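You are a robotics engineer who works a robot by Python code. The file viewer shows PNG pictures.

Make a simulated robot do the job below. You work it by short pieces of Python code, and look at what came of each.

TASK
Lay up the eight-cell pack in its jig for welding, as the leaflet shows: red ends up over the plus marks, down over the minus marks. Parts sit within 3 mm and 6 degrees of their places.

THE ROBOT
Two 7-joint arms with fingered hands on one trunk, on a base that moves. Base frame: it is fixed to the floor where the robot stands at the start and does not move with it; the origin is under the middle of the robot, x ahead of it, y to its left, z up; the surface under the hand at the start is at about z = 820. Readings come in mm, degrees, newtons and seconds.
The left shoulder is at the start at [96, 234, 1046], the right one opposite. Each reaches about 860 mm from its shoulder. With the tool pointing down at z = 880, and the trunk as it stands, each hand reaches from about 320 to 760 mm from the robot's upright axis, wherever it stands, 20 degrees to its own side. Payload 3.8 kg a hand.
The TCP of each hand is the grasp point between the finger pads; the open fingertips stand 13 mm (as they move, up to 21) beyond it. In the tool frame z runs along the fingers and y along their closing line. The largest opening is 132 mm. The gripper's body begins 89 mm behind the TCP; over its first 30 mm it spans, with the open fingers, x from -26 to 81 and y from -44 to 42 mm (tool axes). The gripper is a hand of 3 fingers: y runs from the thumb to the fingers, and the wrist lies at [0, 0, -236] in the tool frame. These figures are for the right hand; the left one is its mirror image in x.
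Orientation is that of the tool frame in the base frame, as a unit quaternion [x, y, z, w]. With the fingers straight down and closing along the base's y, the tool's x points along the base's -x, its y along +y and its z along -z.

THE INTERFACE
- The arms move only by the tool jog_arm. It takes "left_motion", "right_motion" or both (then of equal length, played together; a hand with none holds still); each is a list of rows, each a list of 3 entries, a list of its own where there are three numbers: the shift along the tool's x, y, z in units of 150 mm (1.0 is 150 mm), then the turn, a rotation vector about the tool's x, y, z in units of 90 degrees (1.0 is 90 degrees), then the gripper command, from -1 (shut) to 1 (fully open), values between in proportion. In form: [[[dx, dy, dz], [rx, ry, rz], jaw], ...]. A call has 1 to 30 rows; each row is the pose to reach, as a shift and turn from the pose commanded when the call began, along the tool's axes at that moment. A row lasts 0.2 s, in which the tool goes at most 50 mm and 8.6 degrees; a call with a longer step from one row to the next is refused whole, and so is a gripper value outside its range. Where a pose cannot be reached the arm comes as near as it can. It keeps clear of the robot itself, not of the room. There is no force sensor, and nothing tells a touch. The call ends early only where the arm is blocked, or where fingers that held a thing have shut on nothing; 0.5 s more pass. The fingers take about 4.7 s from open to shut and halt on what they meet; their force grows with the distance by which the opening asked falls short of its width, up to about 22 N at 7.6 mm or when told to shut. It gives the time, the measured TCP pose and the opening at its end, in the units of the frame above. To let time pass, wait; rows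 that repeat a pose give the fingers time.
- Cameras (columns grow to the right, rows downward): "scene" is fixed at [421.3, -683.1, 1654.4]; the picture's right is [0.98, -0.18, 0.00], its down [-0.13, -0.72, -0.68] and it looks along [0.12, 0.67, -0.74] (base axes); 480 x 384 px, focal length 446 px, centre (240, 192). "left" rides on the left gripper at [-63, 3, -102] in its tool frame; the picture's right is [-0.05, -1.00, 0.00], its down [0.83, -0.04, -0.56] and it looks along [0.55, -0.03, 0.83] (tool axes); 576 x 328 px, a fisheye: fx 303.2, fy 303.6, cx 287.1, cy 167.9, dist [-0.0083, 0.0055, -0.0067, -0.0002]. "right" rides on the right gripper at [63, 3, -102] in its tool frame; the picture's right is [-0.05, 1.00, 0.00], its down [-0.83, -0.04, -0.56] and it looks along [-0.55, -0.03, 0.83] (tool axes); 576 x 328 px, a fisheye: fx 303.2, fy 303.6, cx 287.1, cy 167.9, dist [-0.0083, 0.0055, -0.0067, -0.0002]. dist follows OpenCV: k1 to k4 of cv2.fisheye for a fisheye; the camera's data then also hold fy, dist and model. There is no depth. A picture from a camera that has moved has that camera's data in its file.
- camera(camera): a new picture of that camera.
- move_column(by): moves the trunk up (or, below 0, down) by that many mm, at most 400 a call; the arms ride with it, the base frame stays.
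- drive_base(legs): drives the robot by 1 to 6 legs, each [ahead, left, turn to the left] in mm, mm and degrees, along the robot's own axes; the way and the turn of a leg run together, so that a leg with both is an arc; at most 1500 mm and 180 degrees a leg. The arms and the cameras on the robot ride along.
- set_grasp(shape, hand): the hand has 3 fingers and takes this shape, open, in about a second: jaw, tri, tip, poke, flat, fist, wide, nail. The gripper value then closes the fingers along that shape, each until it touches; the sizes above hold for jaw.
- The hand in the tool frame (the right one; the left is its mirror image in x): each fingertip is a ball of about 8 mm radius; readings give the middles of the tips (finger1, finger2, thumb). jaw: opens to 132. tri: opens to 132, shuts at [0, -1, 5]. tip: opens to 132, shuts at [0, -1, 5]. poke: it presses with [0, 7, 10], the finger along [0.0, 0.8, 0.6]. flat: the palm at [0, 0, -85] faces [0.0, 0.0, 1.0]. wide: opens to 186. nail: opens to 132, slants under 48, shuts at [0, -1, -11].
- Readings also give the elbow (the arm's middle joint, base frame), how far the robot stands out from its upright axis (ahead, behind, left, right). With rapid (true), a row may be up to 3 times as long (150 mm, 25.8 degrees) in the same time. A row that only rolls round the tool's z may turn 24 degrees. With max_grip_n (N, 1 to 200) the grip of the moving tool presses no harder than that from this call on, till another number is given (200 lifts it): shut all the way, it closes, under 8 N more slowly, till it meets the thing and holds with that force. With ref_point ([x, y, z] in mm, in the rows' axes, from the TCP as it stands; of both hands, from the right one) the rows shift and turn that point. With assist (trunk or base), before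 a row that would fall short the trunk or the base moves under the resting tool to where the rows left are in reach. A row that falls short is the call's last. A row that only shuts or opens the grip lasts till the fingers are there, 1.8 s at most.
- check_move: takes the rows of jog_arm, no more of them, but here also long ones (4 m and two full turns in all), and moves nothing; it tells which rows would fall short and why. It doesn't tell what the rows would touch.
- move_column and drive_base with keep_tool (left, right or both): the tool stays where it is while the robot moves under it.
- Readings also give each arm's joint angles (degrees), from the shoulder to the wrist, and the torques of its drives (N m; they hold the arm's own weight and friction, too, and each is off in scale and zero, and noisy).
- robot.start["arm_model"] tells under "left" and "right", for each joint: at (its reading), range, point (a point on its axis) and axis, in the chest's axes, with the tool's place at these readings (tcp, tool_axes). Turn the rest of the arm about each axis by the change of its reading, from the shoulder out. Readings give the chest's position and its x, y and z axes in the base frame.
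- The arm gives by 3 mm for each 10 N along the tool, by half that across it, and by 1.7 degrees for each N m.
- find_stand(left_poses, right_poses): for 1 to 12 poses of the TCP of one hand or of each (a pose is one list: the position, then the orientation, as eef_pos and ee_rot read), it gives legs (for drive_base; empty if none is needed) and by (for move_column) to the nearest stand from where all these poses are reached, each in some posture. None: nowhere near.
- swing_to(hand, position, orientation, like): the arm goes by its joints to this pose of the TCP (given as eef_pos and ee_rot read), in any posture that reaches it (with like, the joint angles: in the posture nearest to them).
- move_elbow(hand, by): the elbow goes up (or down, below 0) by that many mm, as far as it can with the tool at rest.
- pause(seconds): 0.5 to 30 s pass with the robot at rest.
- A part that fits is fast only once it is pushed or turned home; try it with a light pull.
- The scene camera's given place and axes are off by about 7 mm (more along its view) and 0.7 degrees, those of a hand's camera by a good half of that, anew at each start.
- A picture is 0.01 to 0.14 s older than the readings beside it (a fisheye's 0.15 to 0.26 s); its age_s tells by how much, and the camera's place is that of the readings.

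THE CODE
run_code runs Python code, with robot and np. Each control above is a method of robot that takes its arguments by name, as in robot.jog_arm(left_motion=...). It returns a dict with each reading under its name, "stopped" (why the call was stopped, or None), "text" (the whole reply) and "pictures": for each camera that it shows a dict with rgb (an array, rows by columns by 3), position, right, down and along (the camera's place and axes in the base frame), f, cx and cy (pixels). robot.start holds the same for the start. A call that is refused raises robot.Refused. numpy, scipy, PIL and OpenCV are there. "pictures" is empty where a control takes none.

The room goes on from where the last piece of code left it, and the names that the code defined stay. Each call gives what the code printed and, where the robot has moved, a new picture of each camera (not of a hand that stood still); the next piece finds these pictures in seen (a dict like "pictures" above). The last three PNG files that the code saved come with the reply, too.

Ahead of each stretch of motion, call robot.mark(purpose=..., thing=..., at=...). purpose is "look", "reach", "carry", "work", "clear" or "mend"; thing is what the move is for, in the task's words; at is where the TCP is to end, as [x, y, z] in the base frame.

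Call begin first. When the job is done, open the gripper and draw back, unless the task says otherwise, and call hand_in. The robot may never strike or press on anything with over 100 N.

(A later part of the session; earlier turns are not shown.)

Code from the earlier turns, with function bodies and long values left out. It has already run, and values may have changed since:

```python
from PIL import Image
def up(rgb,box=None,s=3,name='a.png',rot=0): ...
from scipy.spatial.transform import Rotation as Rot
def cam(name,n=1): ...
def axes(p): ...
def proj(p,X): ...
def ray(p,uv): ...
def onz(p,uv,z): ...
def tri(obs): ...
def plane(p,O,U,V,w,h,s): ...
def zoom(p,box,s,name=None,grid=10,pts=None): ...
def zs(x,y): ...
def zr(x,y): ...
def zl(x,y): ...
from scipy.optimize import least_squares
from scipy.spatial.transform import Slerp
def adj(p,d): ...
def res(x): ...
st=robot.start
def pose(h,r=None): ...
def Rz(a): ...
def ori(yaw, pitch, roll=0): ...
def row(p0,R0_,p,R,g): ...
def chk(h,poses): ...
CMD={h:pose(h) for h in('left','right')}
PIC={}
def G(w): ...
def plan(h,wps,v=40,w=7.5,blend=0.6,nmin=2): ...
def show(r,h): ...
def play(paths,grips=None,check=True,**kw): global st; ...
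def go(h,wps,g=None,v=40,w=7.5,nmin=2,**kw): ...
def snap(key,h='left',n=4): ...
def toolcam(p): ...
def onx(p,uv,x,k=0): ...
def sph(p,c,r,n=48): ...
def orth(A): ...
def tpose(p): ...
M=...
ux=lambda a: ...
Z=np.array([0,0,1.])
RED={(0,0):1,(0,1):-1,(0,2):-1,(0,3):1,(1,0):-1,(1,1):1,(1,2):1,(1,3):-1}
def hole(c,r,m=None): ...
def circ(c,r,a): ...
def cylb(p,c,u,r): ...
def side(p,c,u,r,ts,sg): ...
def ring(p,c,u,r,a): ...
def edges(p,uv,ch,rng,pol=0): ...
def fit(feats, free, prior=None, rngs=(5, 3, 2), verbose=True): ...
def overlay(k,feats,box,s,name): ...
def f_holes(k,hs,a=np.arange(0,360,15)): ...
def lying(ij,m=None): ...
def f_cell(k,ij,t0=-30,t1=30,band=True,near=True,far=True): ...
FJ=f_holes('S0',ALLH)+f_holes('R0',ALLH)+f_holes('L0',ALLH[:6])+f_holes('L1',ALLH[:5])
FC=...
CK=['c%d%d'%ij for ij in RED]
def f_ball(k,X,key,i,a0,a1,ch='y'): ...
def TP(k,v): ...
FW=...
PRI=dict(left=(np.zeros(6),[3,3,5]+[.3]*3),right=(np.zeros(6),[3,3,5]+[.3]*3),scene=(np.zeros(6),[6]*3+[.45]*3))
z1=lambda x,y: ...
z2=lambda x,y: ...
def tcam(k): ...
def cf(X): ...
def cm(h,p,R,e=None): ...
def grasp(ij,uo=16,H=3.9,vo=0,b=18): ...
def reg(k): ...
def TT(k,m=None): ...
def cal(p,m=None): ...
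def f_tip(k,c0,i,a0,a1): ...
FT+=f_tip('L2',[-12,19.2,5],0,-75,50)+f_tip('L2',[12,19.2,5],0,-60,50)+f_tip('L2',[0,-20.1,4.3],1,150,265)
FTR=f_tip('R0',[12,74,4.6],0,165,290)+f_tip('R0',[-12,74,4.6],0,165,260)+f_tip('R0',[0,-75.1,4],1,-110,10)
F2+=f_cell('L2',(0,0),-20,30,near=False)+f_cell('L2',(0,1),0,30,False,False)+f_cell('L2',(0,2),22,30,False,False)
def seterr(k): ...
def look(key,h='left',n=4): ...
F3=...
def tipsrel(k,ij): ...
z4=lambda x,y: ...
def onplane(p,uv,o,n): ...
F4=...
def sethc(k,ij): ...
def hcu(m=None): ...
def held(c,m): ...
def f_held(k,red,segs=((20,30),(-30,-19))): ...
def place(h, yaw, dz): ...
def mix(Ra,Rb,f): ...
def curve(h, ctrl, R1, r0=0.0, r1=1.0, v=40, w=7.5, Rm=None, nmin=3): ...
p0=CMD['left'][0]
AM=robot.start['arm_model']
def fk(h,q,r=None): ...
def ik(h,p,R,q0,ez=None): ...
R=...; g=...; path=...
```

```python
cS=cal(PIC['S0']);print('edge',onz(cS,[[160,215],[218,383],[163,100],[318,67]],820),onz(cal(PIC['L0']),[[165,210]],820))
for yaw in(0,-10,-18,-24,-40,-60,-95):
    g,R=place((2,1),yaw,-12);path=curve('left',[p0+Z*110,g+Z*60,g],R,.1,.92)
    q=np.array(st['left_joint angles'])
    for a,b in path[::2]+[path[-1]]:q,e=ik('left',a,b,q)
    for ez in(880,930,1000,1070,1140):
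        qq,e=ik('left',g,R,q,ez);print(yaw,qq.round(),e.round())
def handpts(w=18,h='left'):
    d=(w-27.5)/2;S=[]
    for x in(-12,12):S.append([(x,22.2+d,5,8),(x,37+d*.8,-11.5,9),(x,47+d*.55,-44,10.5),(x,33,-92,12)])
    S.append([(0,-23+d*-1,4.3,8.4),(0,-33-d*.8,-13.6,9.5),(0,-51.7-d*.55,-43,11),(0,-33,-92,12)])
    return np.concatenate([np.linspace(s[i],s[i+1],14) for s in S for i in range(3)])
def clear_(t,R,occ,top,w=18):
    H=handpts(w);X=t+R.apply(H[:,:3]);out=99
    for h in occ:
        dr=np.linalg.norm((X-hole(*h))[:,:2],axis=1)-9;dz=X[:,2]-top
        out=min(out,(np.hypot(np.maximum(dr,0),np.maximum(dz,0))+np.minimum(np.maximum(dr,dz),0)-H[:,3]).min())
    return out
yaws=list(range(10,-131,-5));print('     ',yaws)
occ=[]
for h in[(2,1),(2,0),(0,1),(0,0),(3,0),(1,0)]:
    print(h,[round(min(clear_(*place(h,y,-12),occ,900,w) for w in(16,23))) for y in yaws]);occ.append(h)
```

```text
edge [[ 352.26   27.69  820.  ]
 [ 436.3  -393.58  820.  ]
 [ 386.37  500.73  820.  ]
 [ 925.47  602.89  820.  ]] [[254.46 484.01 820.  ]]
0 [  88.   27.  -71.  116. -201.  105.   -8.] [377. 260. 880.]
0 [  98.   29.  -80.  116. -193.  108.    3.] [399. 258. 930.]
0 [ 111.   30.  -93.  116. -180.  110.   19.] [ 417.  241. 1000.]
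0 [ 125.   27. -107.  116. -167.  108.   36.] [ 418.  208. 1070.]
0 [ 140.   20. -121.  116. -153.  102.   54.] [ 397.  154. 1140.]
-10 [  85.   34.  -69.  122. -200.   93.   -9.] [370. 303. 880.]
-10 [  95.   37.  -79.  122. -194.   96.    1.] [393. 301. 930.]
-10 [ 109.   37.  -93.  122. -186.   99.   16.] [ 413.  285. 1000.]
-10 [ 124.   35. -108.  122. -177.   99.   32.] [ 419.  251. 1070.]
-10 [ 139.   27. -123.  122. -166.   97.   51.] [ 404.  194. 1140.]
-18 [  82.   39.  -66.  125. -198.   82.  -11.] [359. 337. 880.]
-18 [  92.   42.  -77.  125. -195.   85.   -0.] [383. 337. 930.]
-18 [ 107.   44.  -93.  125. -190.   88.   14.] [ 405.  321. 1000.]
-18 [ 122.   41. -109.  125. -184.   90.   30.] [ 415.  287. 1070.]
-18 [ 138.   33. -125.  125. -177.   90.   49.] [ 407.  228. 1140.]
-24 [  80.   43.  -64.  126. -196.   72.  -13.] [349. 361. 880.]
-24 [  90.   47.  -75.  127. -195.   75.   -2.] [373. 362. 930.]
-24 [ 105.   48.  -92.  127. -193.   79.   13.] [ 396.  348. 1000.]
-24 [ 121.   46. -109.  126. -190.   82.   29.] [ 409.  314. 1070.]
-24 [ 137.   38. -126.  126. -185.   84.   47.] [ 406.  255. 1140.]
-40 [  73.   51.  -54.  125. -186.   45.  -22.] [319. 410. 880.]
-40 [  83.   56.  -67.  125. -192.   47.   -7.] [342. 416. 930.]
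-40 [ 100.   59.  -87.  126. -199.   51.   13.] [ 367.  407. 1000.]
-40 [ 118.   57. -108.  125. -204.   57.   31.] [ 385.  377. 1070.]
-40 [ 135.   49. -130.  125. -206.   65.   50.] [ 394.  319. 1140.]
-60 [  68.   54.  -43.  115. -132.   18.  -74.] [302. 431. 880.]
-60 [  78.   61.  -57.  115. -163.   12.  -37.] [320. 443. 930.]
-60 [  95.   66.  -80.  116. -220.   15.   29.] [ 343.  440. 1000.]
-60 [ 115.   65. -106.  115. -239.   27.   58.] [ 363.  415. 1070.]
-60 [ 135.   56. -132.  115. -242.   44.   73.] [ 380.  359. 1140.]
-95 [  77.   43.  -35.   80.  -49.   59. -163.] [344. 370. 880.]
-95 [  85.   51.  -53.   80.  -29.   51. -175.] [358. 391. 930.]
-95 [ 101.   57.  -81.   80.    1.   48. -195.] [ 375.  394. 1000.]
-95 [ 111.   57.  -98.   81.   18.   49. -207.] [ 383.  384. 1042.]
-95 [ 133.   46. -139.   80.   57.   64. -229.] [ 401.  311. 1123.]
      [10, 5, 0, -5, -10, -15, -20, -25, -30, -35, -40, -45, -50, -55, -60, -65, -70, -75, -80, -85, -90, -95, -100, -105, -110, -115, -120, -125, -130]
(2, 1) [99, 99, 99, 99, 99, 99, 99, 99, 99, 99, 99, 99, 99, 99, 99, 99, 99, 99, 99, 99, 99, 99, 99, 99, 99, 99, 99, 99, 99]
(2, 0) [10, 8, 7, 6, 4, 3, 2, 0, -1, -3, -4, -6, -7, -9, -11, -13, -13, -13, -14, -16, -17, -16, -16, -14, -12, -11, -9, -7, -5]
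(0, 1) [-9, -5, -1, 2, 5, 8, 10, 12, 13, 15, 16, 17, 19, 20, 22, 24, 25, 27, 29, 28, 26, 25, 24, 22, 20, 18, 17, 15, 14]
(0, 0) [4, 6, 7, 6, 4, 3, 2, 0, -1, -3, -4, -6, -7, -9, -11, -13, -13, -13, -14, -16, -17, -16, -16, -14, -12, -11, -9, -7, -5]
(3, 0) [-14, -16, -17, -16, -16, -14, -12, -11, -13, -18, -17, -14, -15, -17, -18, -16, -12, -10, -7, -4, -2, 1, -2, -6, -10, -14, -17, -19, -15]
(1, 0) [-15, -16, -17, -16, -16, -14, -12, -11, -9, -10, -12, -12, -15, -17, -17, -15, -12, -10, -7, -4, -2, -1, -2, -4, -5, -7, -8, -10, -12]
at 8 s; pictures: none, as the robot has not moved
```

```python
def probe(h,path):
    a,b=path[-1];o=[]
    for s in(-110,110):
        t=chk(h,path+[(a,b*Rz(s))])['text'].split('\n')[0];o.append(t[:150])
    return o
for yaw in(-10,-15):
    g,R=place((2,1),yaw,12);path=curve('left',[p0+Z*110,g+Z*60,g],R,.1,.92);print(yaw,len(path),probe('left',path))
g,R=place((2,1),-15,14)
qa,_=ik('left',p0+Z*40,CMD['left'][1],np.array(st['left_joint angles']))
qb,e=ik('left',g,R,np.array([115,40,-100,124,-5,-93,-155.]),1050);print(qa,qb,e)
for f in np.linspace(0,1,11):
    t,Q,pts=fk('left',qa+(qb-qa)*f);print(round(f,1),t.round(),Q.apply([0,0,1]),Q.apply([-1,0,0]),pts[3].round(),pts[5].round())
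```

```text
-10 15 ['every row is in reach', 'every row is in reach']
-15 16 ['every row is in reach', 'every row is in reach']
[117.97  68.13 -73.56 105.6  -71.87  93.72 -13.81] [ 117.39   42.13  -97.9   126.24   -1.95  -93.3  -159.23] [ 413.58  297.68 1050.  ]
0.0 [475. 160. 882.] [-0.13 -0.03 -0.99] [ 0.97  0.19 -0.14] [ 353.  422. 1101.] [ 507.  166. 1116.]
0.1 [459.  68. 875.] [-0.16 -0.32 -0.93] [ 0.99 -0.11 -0.13] [ 362.  411. 1096.] [ 498.  144. 1095.]
0.2 [442. -14. 888.] [-0.18 -0.58 -0.79] [ 0.95 -0.3  -0.  ] [ 370.  399. 1091.] [ 486.  124. 1075.]
0.3 [432. -81. 914.] [-0.17 -0.78 -0.6 ] [ 0.92 -0.35  0.2 ] [ 378.  387. 1086.] [ 472.  105. 1056.]
0.4 [ 436. -129.  945.] [-0.09 -0.92 -0.39] [ 0.88 -0.25  0.4 ] [ 385.  375. 1081.] [ 456.   88. 1037.]
0.5 [ 453. -158.  971.] [ 0.06 -0.98 -0.2 ] [ 0.82 -0.07  0.56] [ 391.  363. 1076.] [ 439.   73. 1018.]
0.6 [ 482. -168.  984.] [ 0.26 -0.96 -0.07] [0.72 0.14 0.68] [ 397.  350. 1071.] [ 421.   60. 1001.]
0.7 [ 515. -158.  981.] [ 0.48 -0.88 -0.02] [0.56 0.29 0.77] [ 402.  337. 1066.] [402.  49. 985.]
0.8 [ 544. -131.  963.] [ 0.69 -0.72 -0.03] [0.38 0.33 0.87] [ 407.  324. 1061.] [381.  40. 969.]
0.9 [563. -88. 936.] [ 0.86 -0.51 -0.08] [0.22 0.21 0.95] [ 410.  311. 1055.] [360.  34. 955.]
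1.0 [565. -32. 910.] [ 0.96 -0.26 -0.14] [ 0.13 -0.04  0.99] [ 414.  298. 1050.] [339.  29. 942.]
at 8 s; pictures: scene
```

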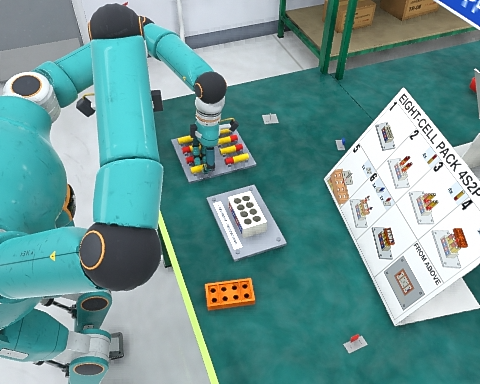

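```python
from math import comb
def jpath(h,ctrl,R1,qguess,ez,r0=.1,r1=.92,v=40,w=7.8,verbose=False,ezm=0):
    p0,Ra=CMD[h];C=np.array([p0]+list(ctrl),float);n=len(C)-1;s=np.linspace(0,1,41)
    B=lambda s:sum(comb(n,i)*(s**i*(1-s)**(n-i))[:,None]*C[i] for i in range(n+1))
    Pp=B(s);i0=int(round(r0*40));i1=int(round(r1*40))
    qa,ea=ik(h,Pp[i0],Ra,np.array(st[h+'_joint angles']));qb,eb=ik(h,Pp[i1],R1,np.array(qguess,float),ez);Rs=[];q=qa[:4]
    for i in range(41):
        if i<=i0:Rs.append(Ra);continue
        if i>=i1:Rs.append(R1);continue
        f=(i-i0)/(i1-i0);wq=qa[4:]+(qb-qa)[4:]*f
        def r(x):t,Q,pts=fk(h,np.r_[x,wq]);return np.r_[t-Pp[i],(pts[3,2]-(ea[2]+(eb-ea)[2]*f+ezm*4*f*(1-f)))*.2]
        q=least_squares(r,q,max_nfev=8).x;t,Q,pts=fk(h,np.r_[q,wq]);Rs.append(Q)
        if verbose and i%4==0:print(t.round(),np.r_[q,wq].round(),Q.apply([0,0,1]),pts[3].round())
    Rr=Rot.concatenate(Rs);T=np.r_[0,np.cumsum(np.maximum(np.linalg.norm(np.diff(Pp,axis=0),axis=1)/v,np.degrees((Rr[:-1].inv()*Rr[1:]).magnitude())/w))]
    N=int(np.ceil(T[-1]+1.5));sp=np.ones(N);sp[0]=.4;sp[-2]=.75;sp[-1]=.35
    ss=np.interp(np.cumsum(sp)/sp.sum()*T[-1],T,s);ss[-1]=1
    return list(zip(B(ss),Slerp(s,Rr)(ss)))
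QPL=[117,42,-98,126,-2,-93,-159];QPK=[118,68,-73,105,-72,94,-14]
g,R=place((2,1),-15,12)
path=jpath('left',[p0+Z*110,g+Z*60,g],R,QPL,1070,verbose=True);print(len(path),chk('left',path)['text'],probe('left',path))
```

```text
[485. 140. 897.] [110.  81. -68. 111. -64.  70. -31.] [-0.02 -0.45 -0.89] [ 302.  479. 1093.]
[495. 118. 916.] [104.  89. -68. 117. -55.  48. -48.] [ 0.12 -0.71 -0.69] [ 264.  507. 1090.]
[507.  92. 930.] [101.  91. -72. 122. -46.  25. -66.] [ 0.27 -0.84 -0.47] [ 251.  515. 1087.]
[520.  64. 938.] [104.  89. -81. 127. -37.   3. -83.] [ 0.41 -0.86 -0.29] [ 263.  509. 1084.]
[534.  36. 942.] [ 109.   83.  -90.  131.  -28.  -20. -100.] [ 0.56 -0.81 -0.17] [ 293.  488. 1080.]
[546.  10. 941.] [ 113.   73.  -95.  134.  -20.  -43. -118.] [ 0.71 -0.7  -0.13] [ 334.  451. 1077.]
[556. -12. 934.] [ 117.   61.  -98.  134.  -11.  -65. -135.] [ 0.83 -0.54 -0.13] [ 376.  394. 1074.]
[563. -26. 923.] [ 120.   47.  -99.  129.   -2.  -88. -153.] [ 0.94 -0.32 -0.14] [ 408.  319. 1071.]
23 every row is in reach
left fingertips at the last pose, as now bent (base frame): [[577.0, -19.0, 917.0], [574.0, -19.0, 893.0], [566.0, -47.0, 906.0]] ['every row is in reach', 'left hand would fall short: row 24 (row 24: joint 1, 3, 7 at its end (1 is at the shoulder); short by 1.0 mm and 37.0 degrees; another posture of the ']
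at 8 s; pictures: scene
```

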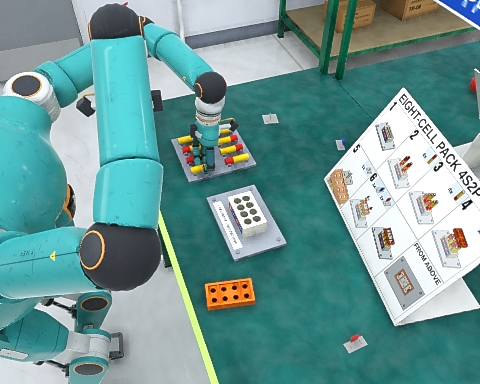

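```python
robot.mark(purpose='carry',thing='first cell (red end up)',at=list(place((2,1),-15,-12)[0]))
play({'left':path})
look('L5');look('S5','scene');look('R5','right')
F5=f_holes('L5',[(0,1),(1,1),(3,1),(3,0),(2,0),(1,0)])+f_held('L5',1)
overlay('L5',F5,(130,60,450,328),5,'a.png');zoom(PIC['R5'],(240,80,460,230),6,'b.png')
```

```text
left t 13.5 stop None pos [564.8 -33.8 909.8] err [-0.51 -2.02  2.04] [0.01, -0.22, -0.16] grip 15.7 [[-12.5, 15.3, 4.1], [12.2, 13.7, 2.7], [0.0, -15.2, 3.6]] q [140.6, 33.2, -122.0, 125.5, 9.0, -91.7, -133.0] elb [400.6, 225.1, 1158.7] chest [48.3, 0.3, 1039.9]
L5 cam/reading - cmd [-1.31 -0.12  1.46  0.05 -0.17 -0.22] [-0.51 -2.02  2.04  0.01 -0.22 -0.16]
R5 cam/reading - cmd [-1.43  0.69  1.21  0.05 -0.1   0.01] [0. 0. 0. 0. 0. 0.]
at 13 s; pictures: scene, left, a.png, b.png
```

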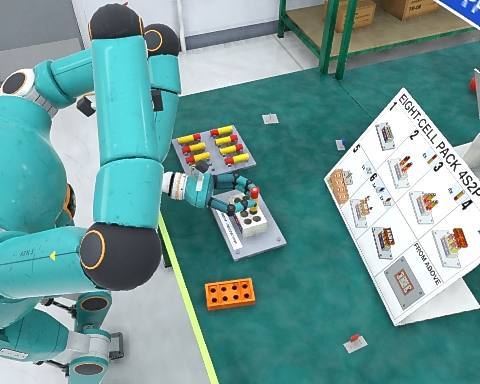

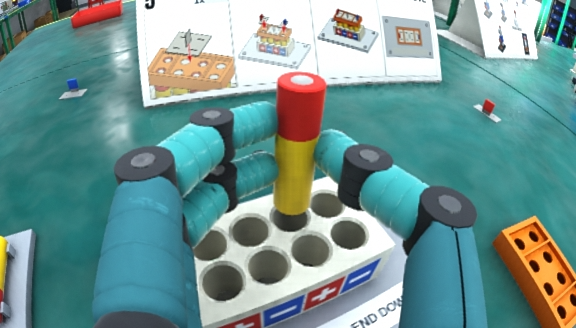

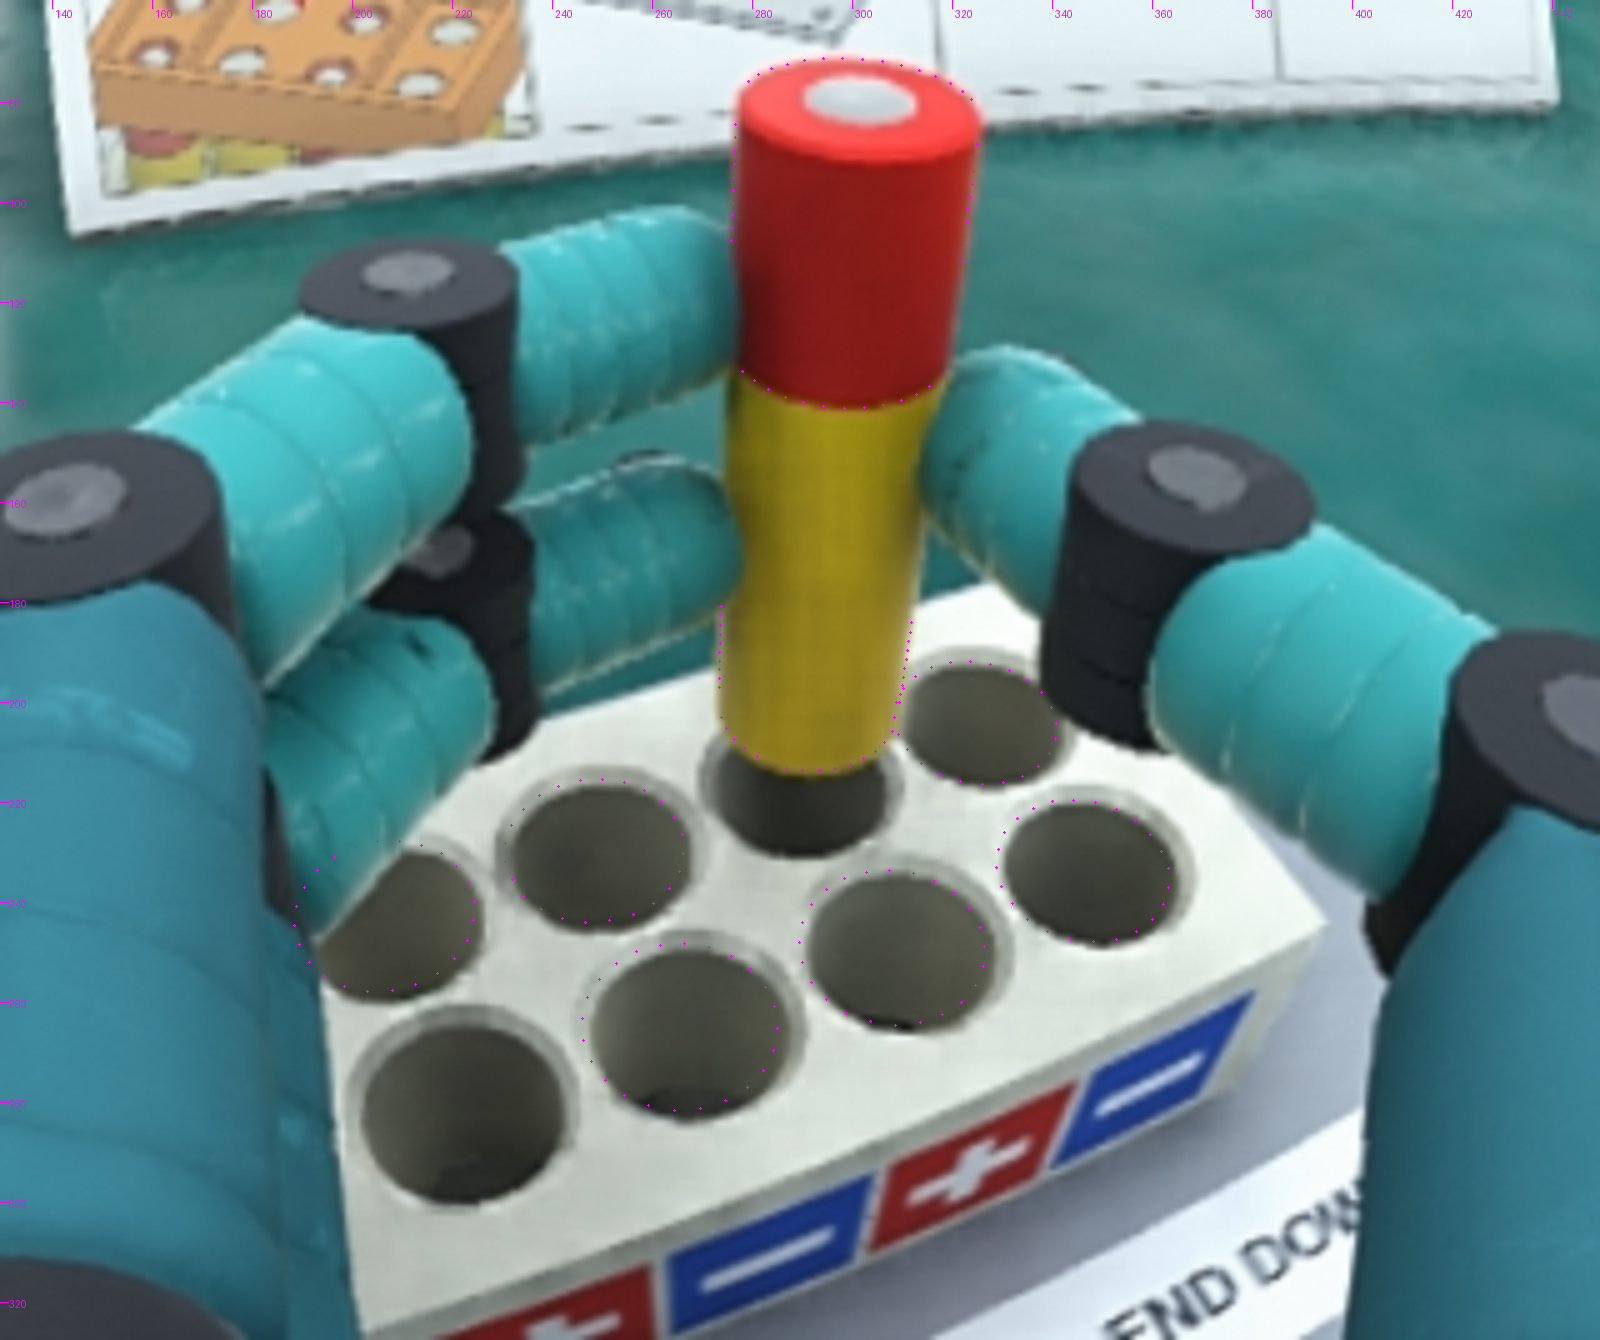

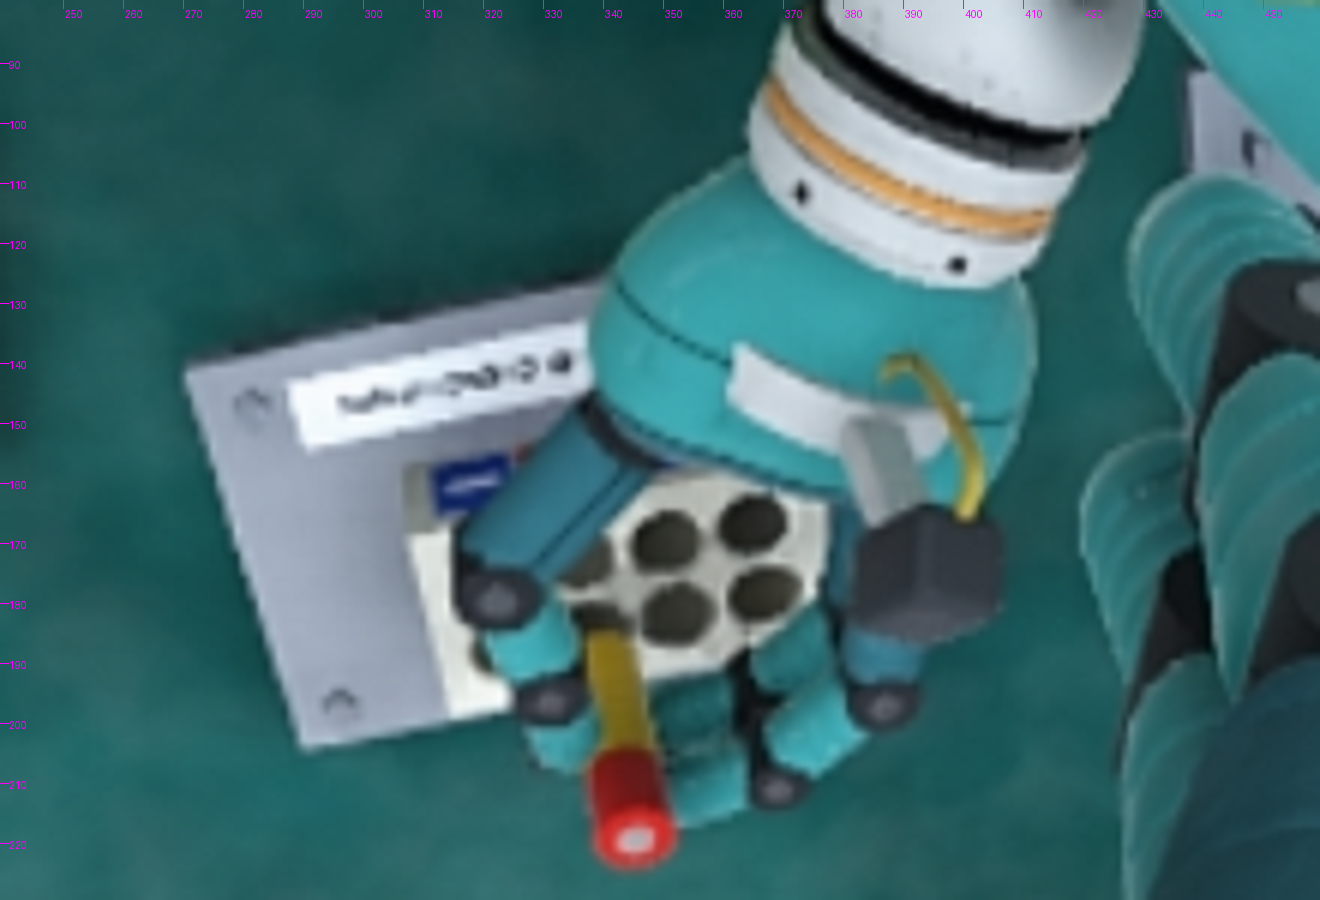

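```python
F5h=f_holes('L5',[(1,1),(3,0),(2,0),(1,0),(0,0)],np.arange(-135,106,12));F5c=f_held('L5',1)
fit(F5h,['dL5'],PRI,(4,2))
PRI['hc']=(M['hc'].copy(),[2,2,2,2,2])
M['jd2']=np.array([9.4])
def f_holes2(k,hs,yaw,a=np.arange(-120,121,12)):return [(k,(lambda c,m,h=h:circ(hole(*h,m),m['jd2'][0],a+yaw)),'y',) for h in hs]
F5h=f_holes2('L5',[(1,1),(3,0),(2,0),(1,0),(0,0)],-15)
fit(FJ+FC+FT+FTR+FW+F2+F3+F5h+F5c,['left','right','scene','jig','jd','jd2','cd','cz','tr','wr','hc','dL0','dL1','dL2','dL3','dL5','dR0']+CK,PRI,(2,2))
def rel(k,h):
    c=cal(PIC[k]);o,u=held(c,M);f=o-u*M['cd'][1]/2-hole(*h);print('foot-hole',f,'tilt deg',np.degrees(u[:2]));return f
rel('L5',(2,1))
c5=cal(PIC['L5']);z5=lambda x,y:np.array([130+x/5-.5,60+y/5-.5])
for h,uv in(((1,0),(690,1090)),((2,0),(895,1020))):
    print([(D,round(np.linalg.norm((onz(c5,z5(*uv),M['jig'][2]-D)-hole(*h))[:2]),1)) for D in range(16,34,2)])
overlay('L5',F5h+F5c,(180,60,400,310),6,'a.png');zoom(PIC['L5'],(130,0,450,110),6,'b.png',0)
im=Image.new('RGB',(1400,600));im.paste(zoom(PIC['L5'],(50,65,100,110),13),(0,0));im.paste(zoom(PIC['L5'],(463,88,513,133),13),(700,0));im.save('c.png')
```

```text
n 105 med 0.24
  dL5 [ 0.12 -0.11  1.21  0.12 -0.18 -0.24] +- [0.23 0.15 0.29 0.14 0.14 0.13]
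n 2341 med 0.19
  left [-0.13  2.75 -3.16 -0.33  0.24  0.03] +- [0.32 0.35 0.33 0.1  0.14 0.11]
  right [ 3.94  3.   -5.57  0.    0.27  0.01] +- [0.45 0.52 0.53 0.15 0.16 0.13]
  scene [  2.42 -10.25   8.09  -0.08  -0.07   0.39] +- [1.42 2.2  1.34 0.09 0.08 0.12]
  jig [556.93 -25.1  861.22  11.16] +- [0.41 0.41 0.49 0.19]
  jd [22.46  9.13] +- [0.08 0.07]
  jd2 [9.31] +- [0.08]
  cd [ 8.95 63.74 20.98] +- [0.04 0.22 0.13]
  cz [836.2] +- [0.47]
  tr [8.22 8.63] +- [0.19 0.19]
  wr [35.7] +- [0.45]
  hc [ 1.64 -0.23  5.45 -0.17 -7.51] +- [0.32 0.23 0.56 0.2  0.48]
  dL0 [-0.14 -0.12 -0.01 -0.07 -0.04 -0.03] +- [0.43 0.4  0.44 0.1  0.12 0.09]
  dL1 [ 0.56  0.43 -0.03  0.15  0.04 -0.03] +- [0.31 0.29 0.29 0.1  0.13 0.09]
  dL2 [-0.06 -0.79  2.3  -0.05 -0.03 -0.21] +- [0.3  0.26 0.32 0.12 0.13 0.1 ]
  dL3 [-0.31 -0.27  2.16 -0.01  0.05 -0.05] +- [0.31 0.26 0.33 0.11 0.12 0.1 ]
  dL5 [-0.41 -0.54  1.29  0.06 -0.14 -0.2 ] +- [0.43 0.36 0.43 0.14 0.15 0.14]
  dR0 [-0.59  0.01  0.46 -0.02  0.02  0.01] +- [0.48 0.46 0.48 0.13 0.13 0.13]
  c00 [447.88 282.97  10.64] +- [0.5  0.43 0.38]
  c01 [456.48 241.8   10.86] +- [0.45 0.38 0.39]
  c02 [464.74 199.81  10.97] +- [0.44 0.37 0.43]
  c03 [472.17 159.32  11.02] +- [0.39 0.36 0.26]
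  c10 [542.3  301.4   10.96] +- [0.49 0.51 0.94]
  c11 [549.92 259.92  11.19] +- [0.42 0.49 0.87]
  c12 [558.07 218.84  11.39] +- [0.38 0.5  0.84]
  c13 [566.46 177.52  10.63] +- [0.35 0.5  0.79]
foot-hole [-0.34  0.26 13.6 ] tilt deg [ 0.12 -0.37]
[(16, np.float64(2.2)), (18, np.float64(3.3)), (20, np.float64(4.3)), (22, np.float64(5.4)), (24, np.float64(6.4)), (26, np.float64(7.5)), (28, np.float64(8.5)), (30, np.float64(9.6)), (32, np.float64(10.6))]
[(16, np.float64(1.9)), (18, np.float64(3.0)), (20, np.float64(4.2)), (22, np.float64(5.4)), (24, np.float64(6.6)), (26, np.float64(7.8)), (28, np.float64(9.0)), (30, np.float64(10.2)), (32, np.float64(11.4))]
at 13 s; pictures: a.png, b.png, c.png
```

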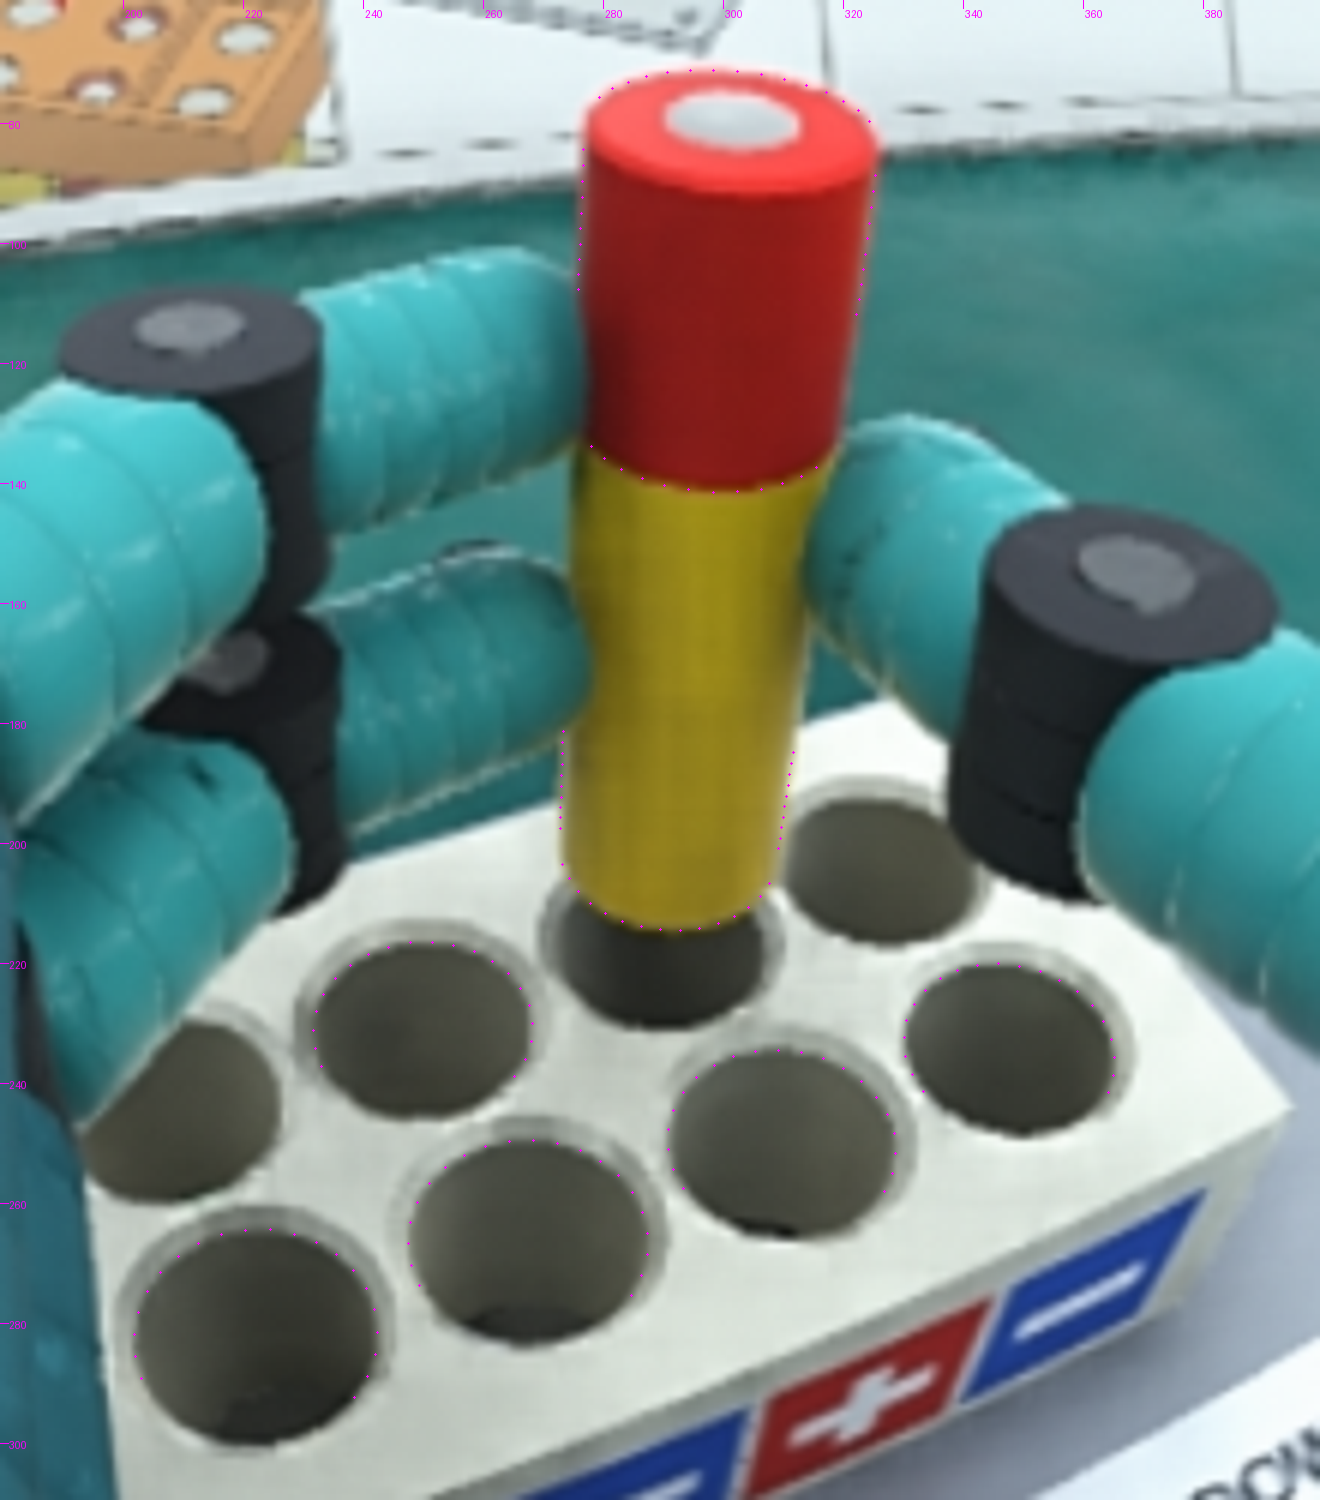

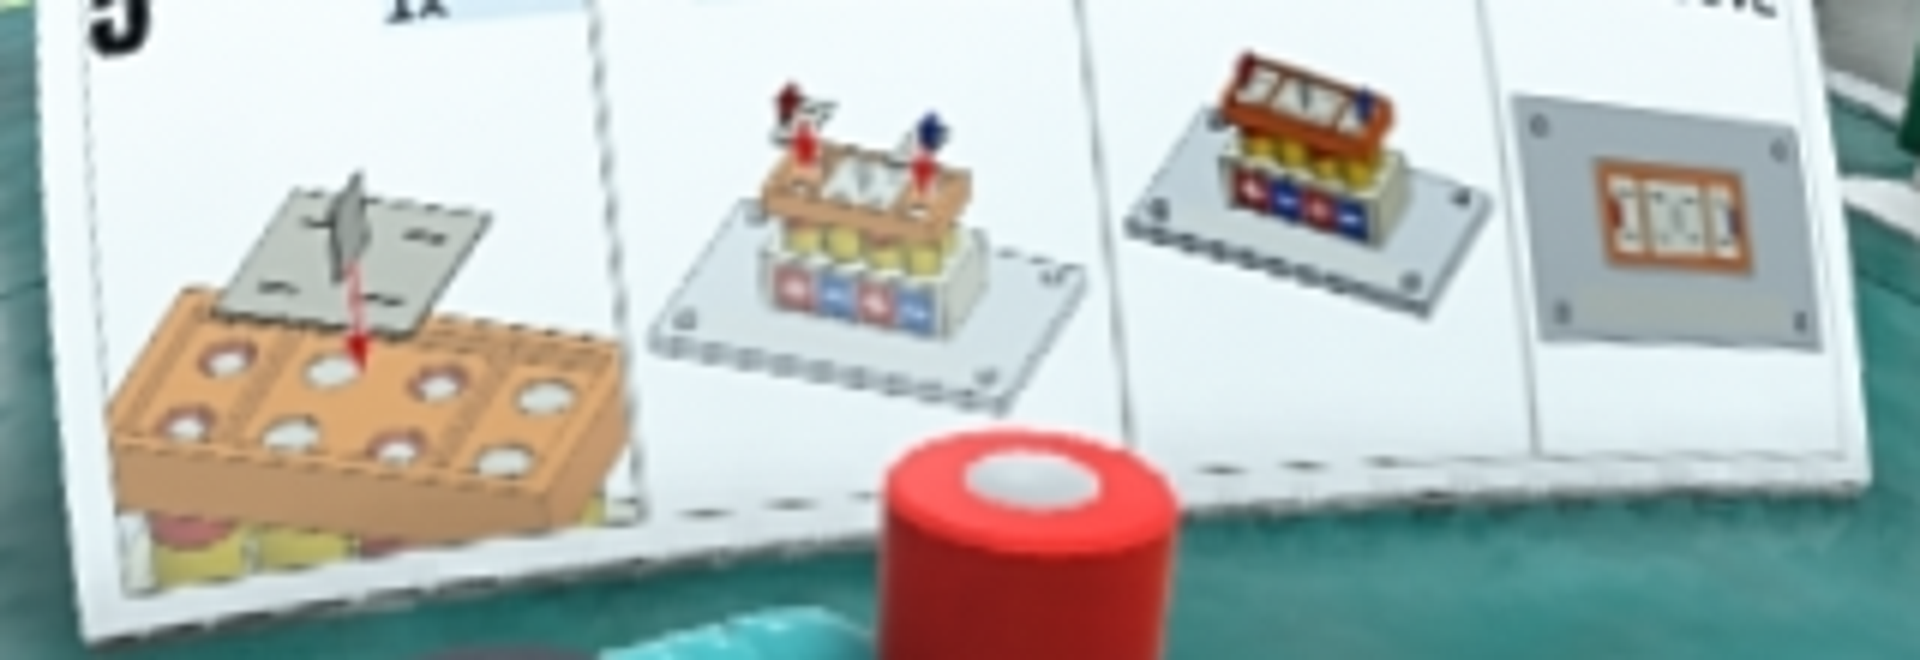

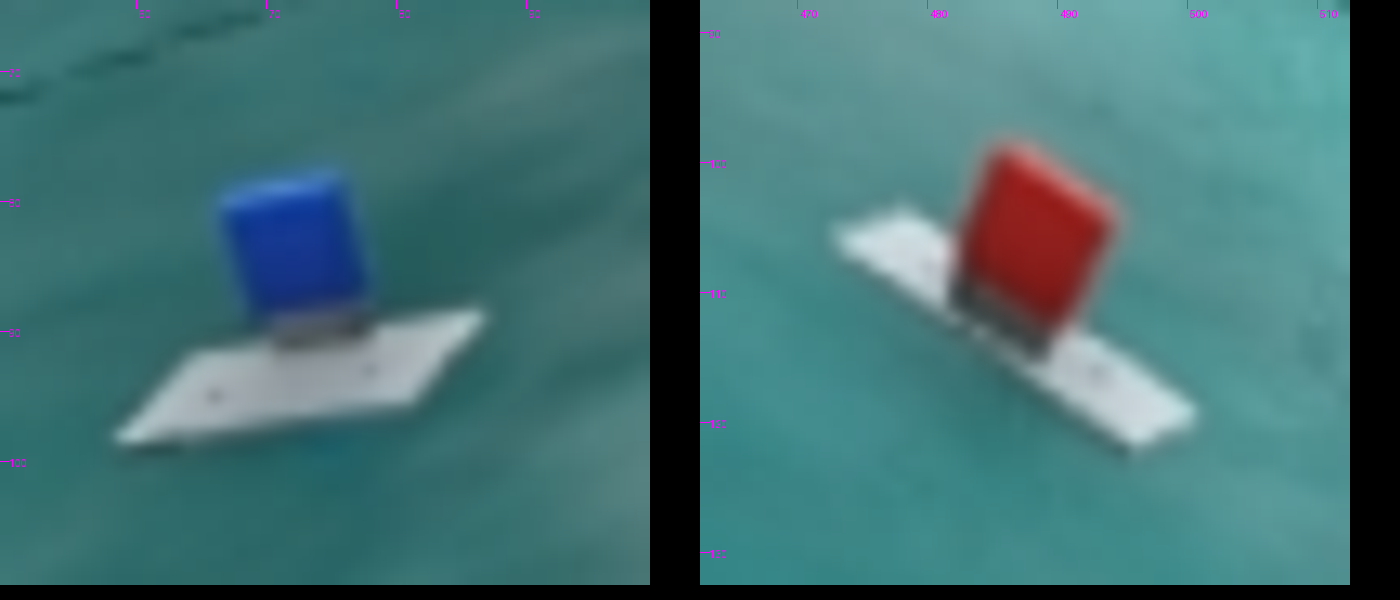

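```python
seterr('L5')
g1,R=place((2,1),-15,4);g2,_=place((2,1),-15,-11)
go('left',[cm('left',g1,R),cm('left',g2,R)],v=7)
look('L6')
F6=f_holes2('L6',[(1,1),(3,0),(2,0),(1,0),(0,0)],-15)+f_held('L6',1,((20,30),))[:3]+f_held('L6',1)[-1:]
fit(F6,['dL6','hc'],PRI,(5,2));rel('L6',(2,1))
overlay('L6',F6,(180,60,400,310),4,'a.png')
```

```text
left t 14.8 stop None pos [565.6 -32.6 885. ] err [ 0.02 -0.76  1.87] [-0.13, 0.13, 0.09] grip 14.7 [[-11.5, 14.2, 5.7], [11.7, 13.8, 4.8], [0.6, -14.4, 3.7]] q [137.1, 31.1, -123.2, 123.5, 6.8, -93.4, -131.3] elb [404.7, 220.2, 1135.5] chest [48.1, 0.3, 1040.0]
L6 cam/reading - cmd [-1.34 -0.43  1.13 -0.08  0.14 -0.02] [ 0.02 -0.76  1.87 -0.13  0.13  0.09]
n 113 med 0.15
  dL6 [-0.51  0.25  0.76 -0.04  0.09 -0.01] +- [0.25 0.12 0.3  0.14 0.15 0.14]
  hc [ 1.34 -0.69  5.75  0.16 -7.96] +- [0.22 0.46 0.89 1.08 1.61]
foot-hole [  0.16  -0.02 -11.29] tilt deg [-0.12  0.53]
at 15 s; pictures: scene, left, a.png
```

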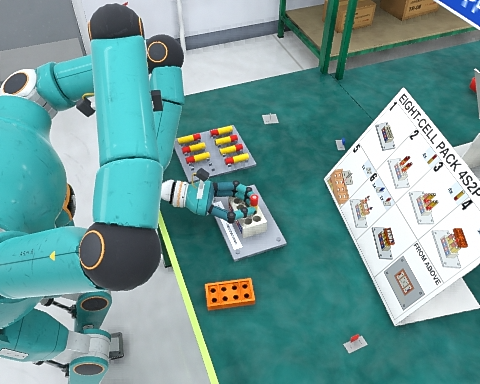

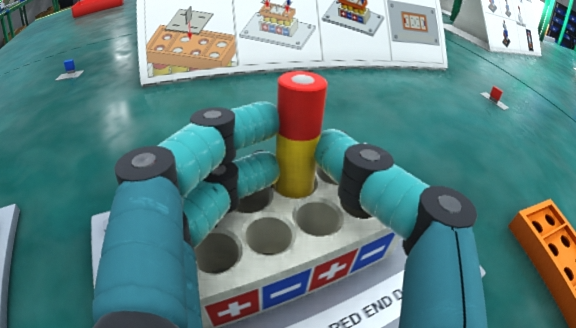

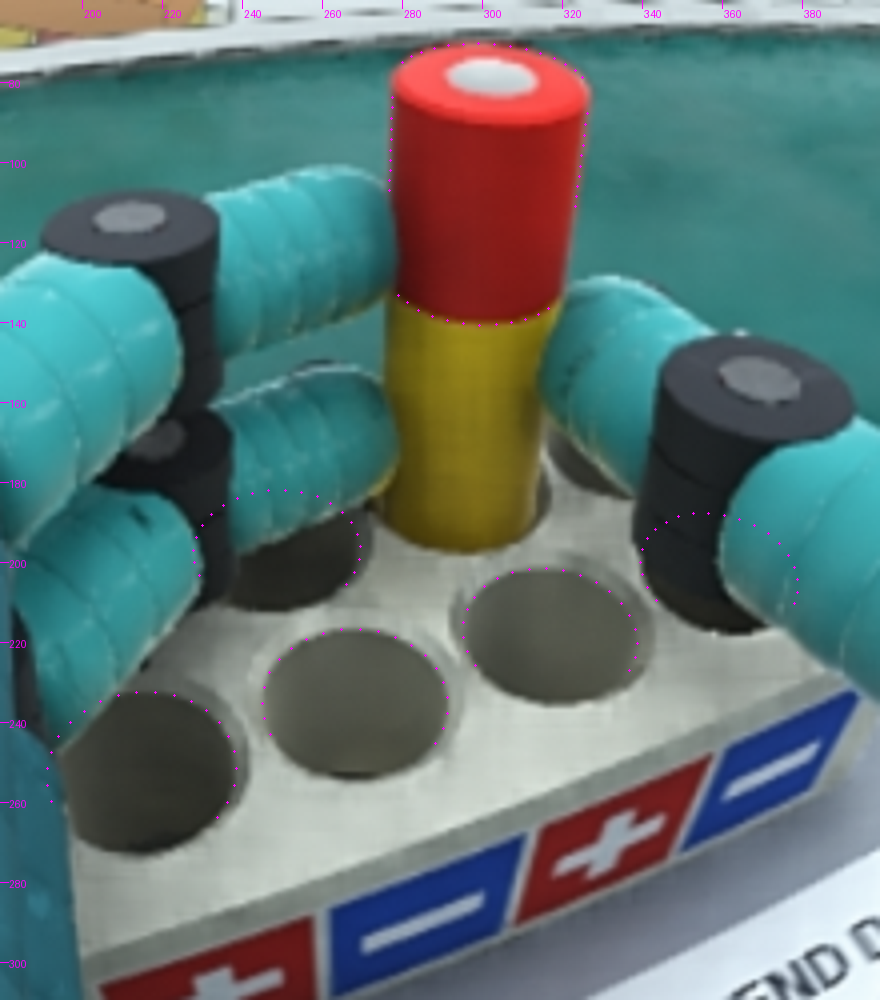

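```python
robot.mark(purpose='clear',thing='first cell (red end up)',at=list(CMD['left'][0]))
play({'left':[CMD['left']]},{'left':25})
look('L7')
def f_stand(k,key,red,ts=(-18,-3)):
    # key: [x, y, z of top]
    F=[(k,(lambda c,m,sg=sg:side(c,m[key],Z,m['cd'][0],np.linspace(*ts,8),sg)),'rb') for sg in(1,-1)]
    F.append((k,lambda c,m:ring(c,m[key],Z,m['cd'][0],np.linspace(110,250,12)),'rb'))
    if red>0:F.append((k,lambda c,m:ring(c,m[key]-Z*m['cd'][2],Z,m['cd'][0],np.linspace(-55,55,10)),'y'))
    return F
M['s21']=hole(2,1)+Z*35;F7=f_stand('L7','s21',1);M['dL7']=M['dL6'].copy()
fit(F7,['s21'],PRI,(6,3,2));print(M['s21']-hole(2,1))
overlay('L7',F7,(180,60,400,310),4,'a.png')
```

```text
left t 16.2 stop None pos [566.1 -32.6 884.9] err [ 0.52 -0.76  1.77] [-0.13, 0.13, 0.09] grip 23.2 [[-12.2, 20.1, 4.7], [12.4, 20.3, 5.0], [0.4, -20.4, 3.7]] q [137.1, 31.1, -123.2, 123.5, 6.8, -93.4, -131.3] elb [404.7, 220.2, 1135.5] chest [48.3, 0.3, 1039.9]
L7 cam/reading - cmd [-0.94 -0.43  1.03 -0.07  0.13 -0.03] [ 0.52 -0.76  1.77 -0.13  0.13  0.09]
n 38 med 0.12
  s21 [568.21 -33.23 899.35] +- [0.58 0.22 0.44]
[-1.91  0.71 38.13]
at 16 s; pictures: scene, left, a.png
```

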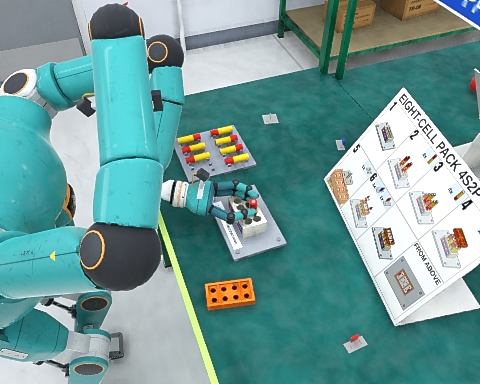

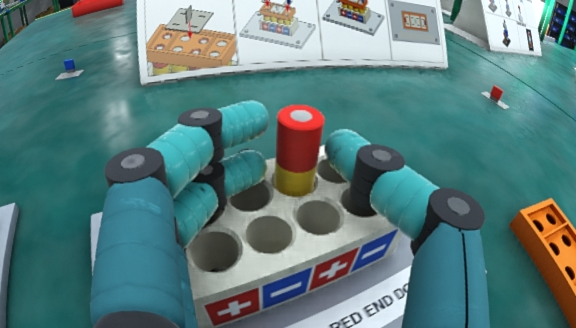

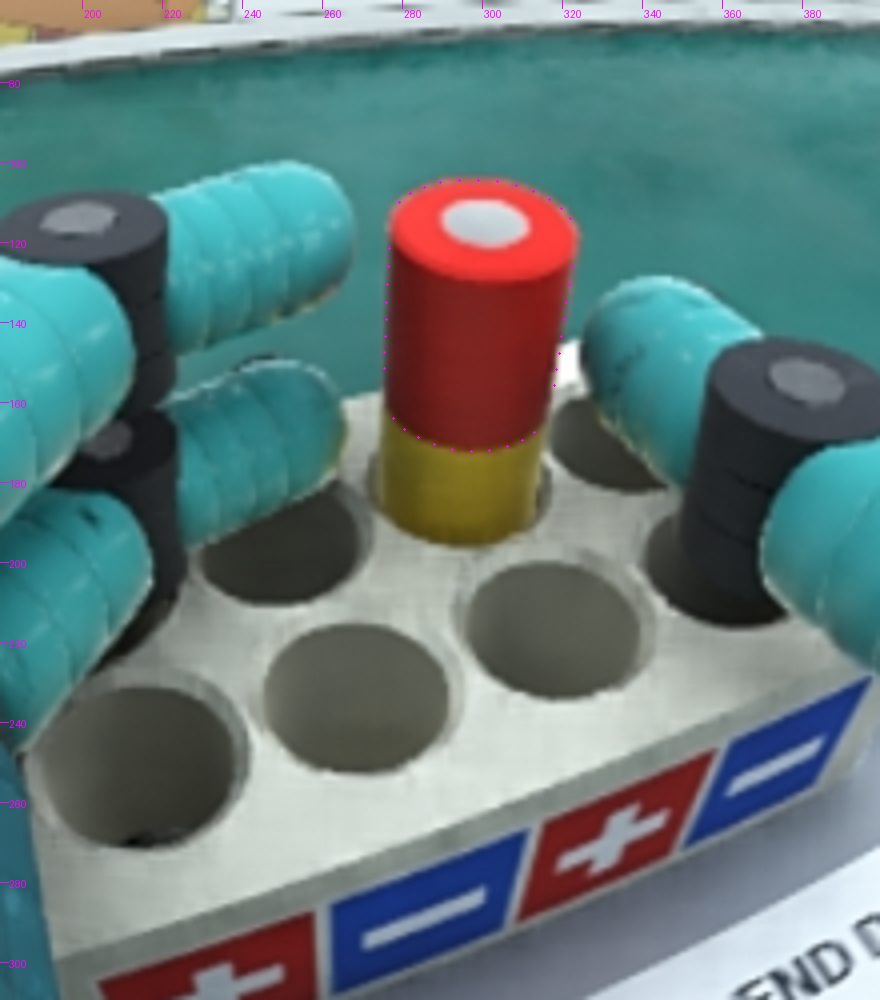

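```python
TRAY=set(RED)-{(0,3)};OCC={(2,1):1};NL=[7]
def nk(h='left'):NL[0]+=1;return h[0].upper()+str(NL[0])
def visible(k,F,w=None):
    # drop feature points hidden by the fingers
    c=cal(PIC[k]);H=handpts(w or st[PIC[k]['h']+'_grip_width']);X=c['T'][0]+c['T'][1].apply(H[:,:3])-c['position'];out=[]
    for f in F:
        Y=f[1](c,M)-c['position'];L=np.linalg.norm(Y,axis=1);d=Y/L[:,None];al=d@X.T
        dist=np.sqrt(np.maximum((X**2).sum(1)[None]-al**2,0));ok=~((dist<H[None,:,3]+1.5)&(al<L[:,None]+15)).any(1)
        if ok.sum()>=3:
            runs=np.split(np.where(ok)[0],np.where(np.diff(np.where(ok)[0])>1)[0]+1)
            for r in runs:
                if len(r)>=3:out.append((f[0],(lambda c,m,fn=f[1],r=r:fn(c,m)[r]))+tuple(f[2:]))
    return out
def traylook(ij):
    k=nk();look(k);F=visible(k,sum([f_cell(k,a) for a in TRAY],[]))
    fit(F,['d'+k],PRI,(7,4,2));seterr(k);key='c%d%d'%ij;PRI[key]=(M[key].copy(),[.5,.5,.5])
    fit(visible(k,f_cell(k,ij)),[key],PRI,(3,2));tipsrel(k,ij);overlay(k,F,(0,0,576,260),3,'a.png');return k
g,R=grasp((0,0),uo=.7,H=2.,b=8);robot.mark(purpose='reach',thing='second cell (red end up)',at=list(g))
p0=CMD['left'][0];g=g+Z*22
path=jpath('left',[p0+Z*110,g+Z*110,g],R,QPK,1090,r0=.125,r1=.95)
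print(len(path),probe('left',path))
play({'left':path},{'left':25})
k=traylook((0,0))
```

```text
22 ['every row is in reach', 'every row is in reach']
left t 21.4 stop None pos [450.1 284.4 864. ] err [ 0.92  0.78 -1.16] [-0.05, -0.06, 0.06] grip 23.8 [[-12.2, 20.1, 4.7], [12.4, 20.3, 5.0], [0.4, -20.4, 3.7]] q [145.2, 87.1, -116.2, 112.5, -65.3, 78.7, -34.0] elb [263.1, 482.1, 1170.7] chest [49.3, -0.5, 1037.7]
L8 cam/reading - cmd [-1.05  0.94 -1.29 -0.02 -0.   -0.06] [ 0.92  0.78 -1.16 -0.05 -0.06  0.06]
n 145 med 0.4
  dL8 [ 0.63  1.16 -0.7  -0.03  0.01  0.13] +- [0.16 0.12 0.22 0.13 0.12 0.09]
n 47 med 0.21
  c00 [447.96 282.9   10.86] +- [0.15 0.11 0.28]
tips u,v,H [[13.6, 21.6, 21.9], [-10.8, 21.8, 25.0], [1.2, -18.9, 24.7]]
at 21 s; pictures: scene, left, a.png
```

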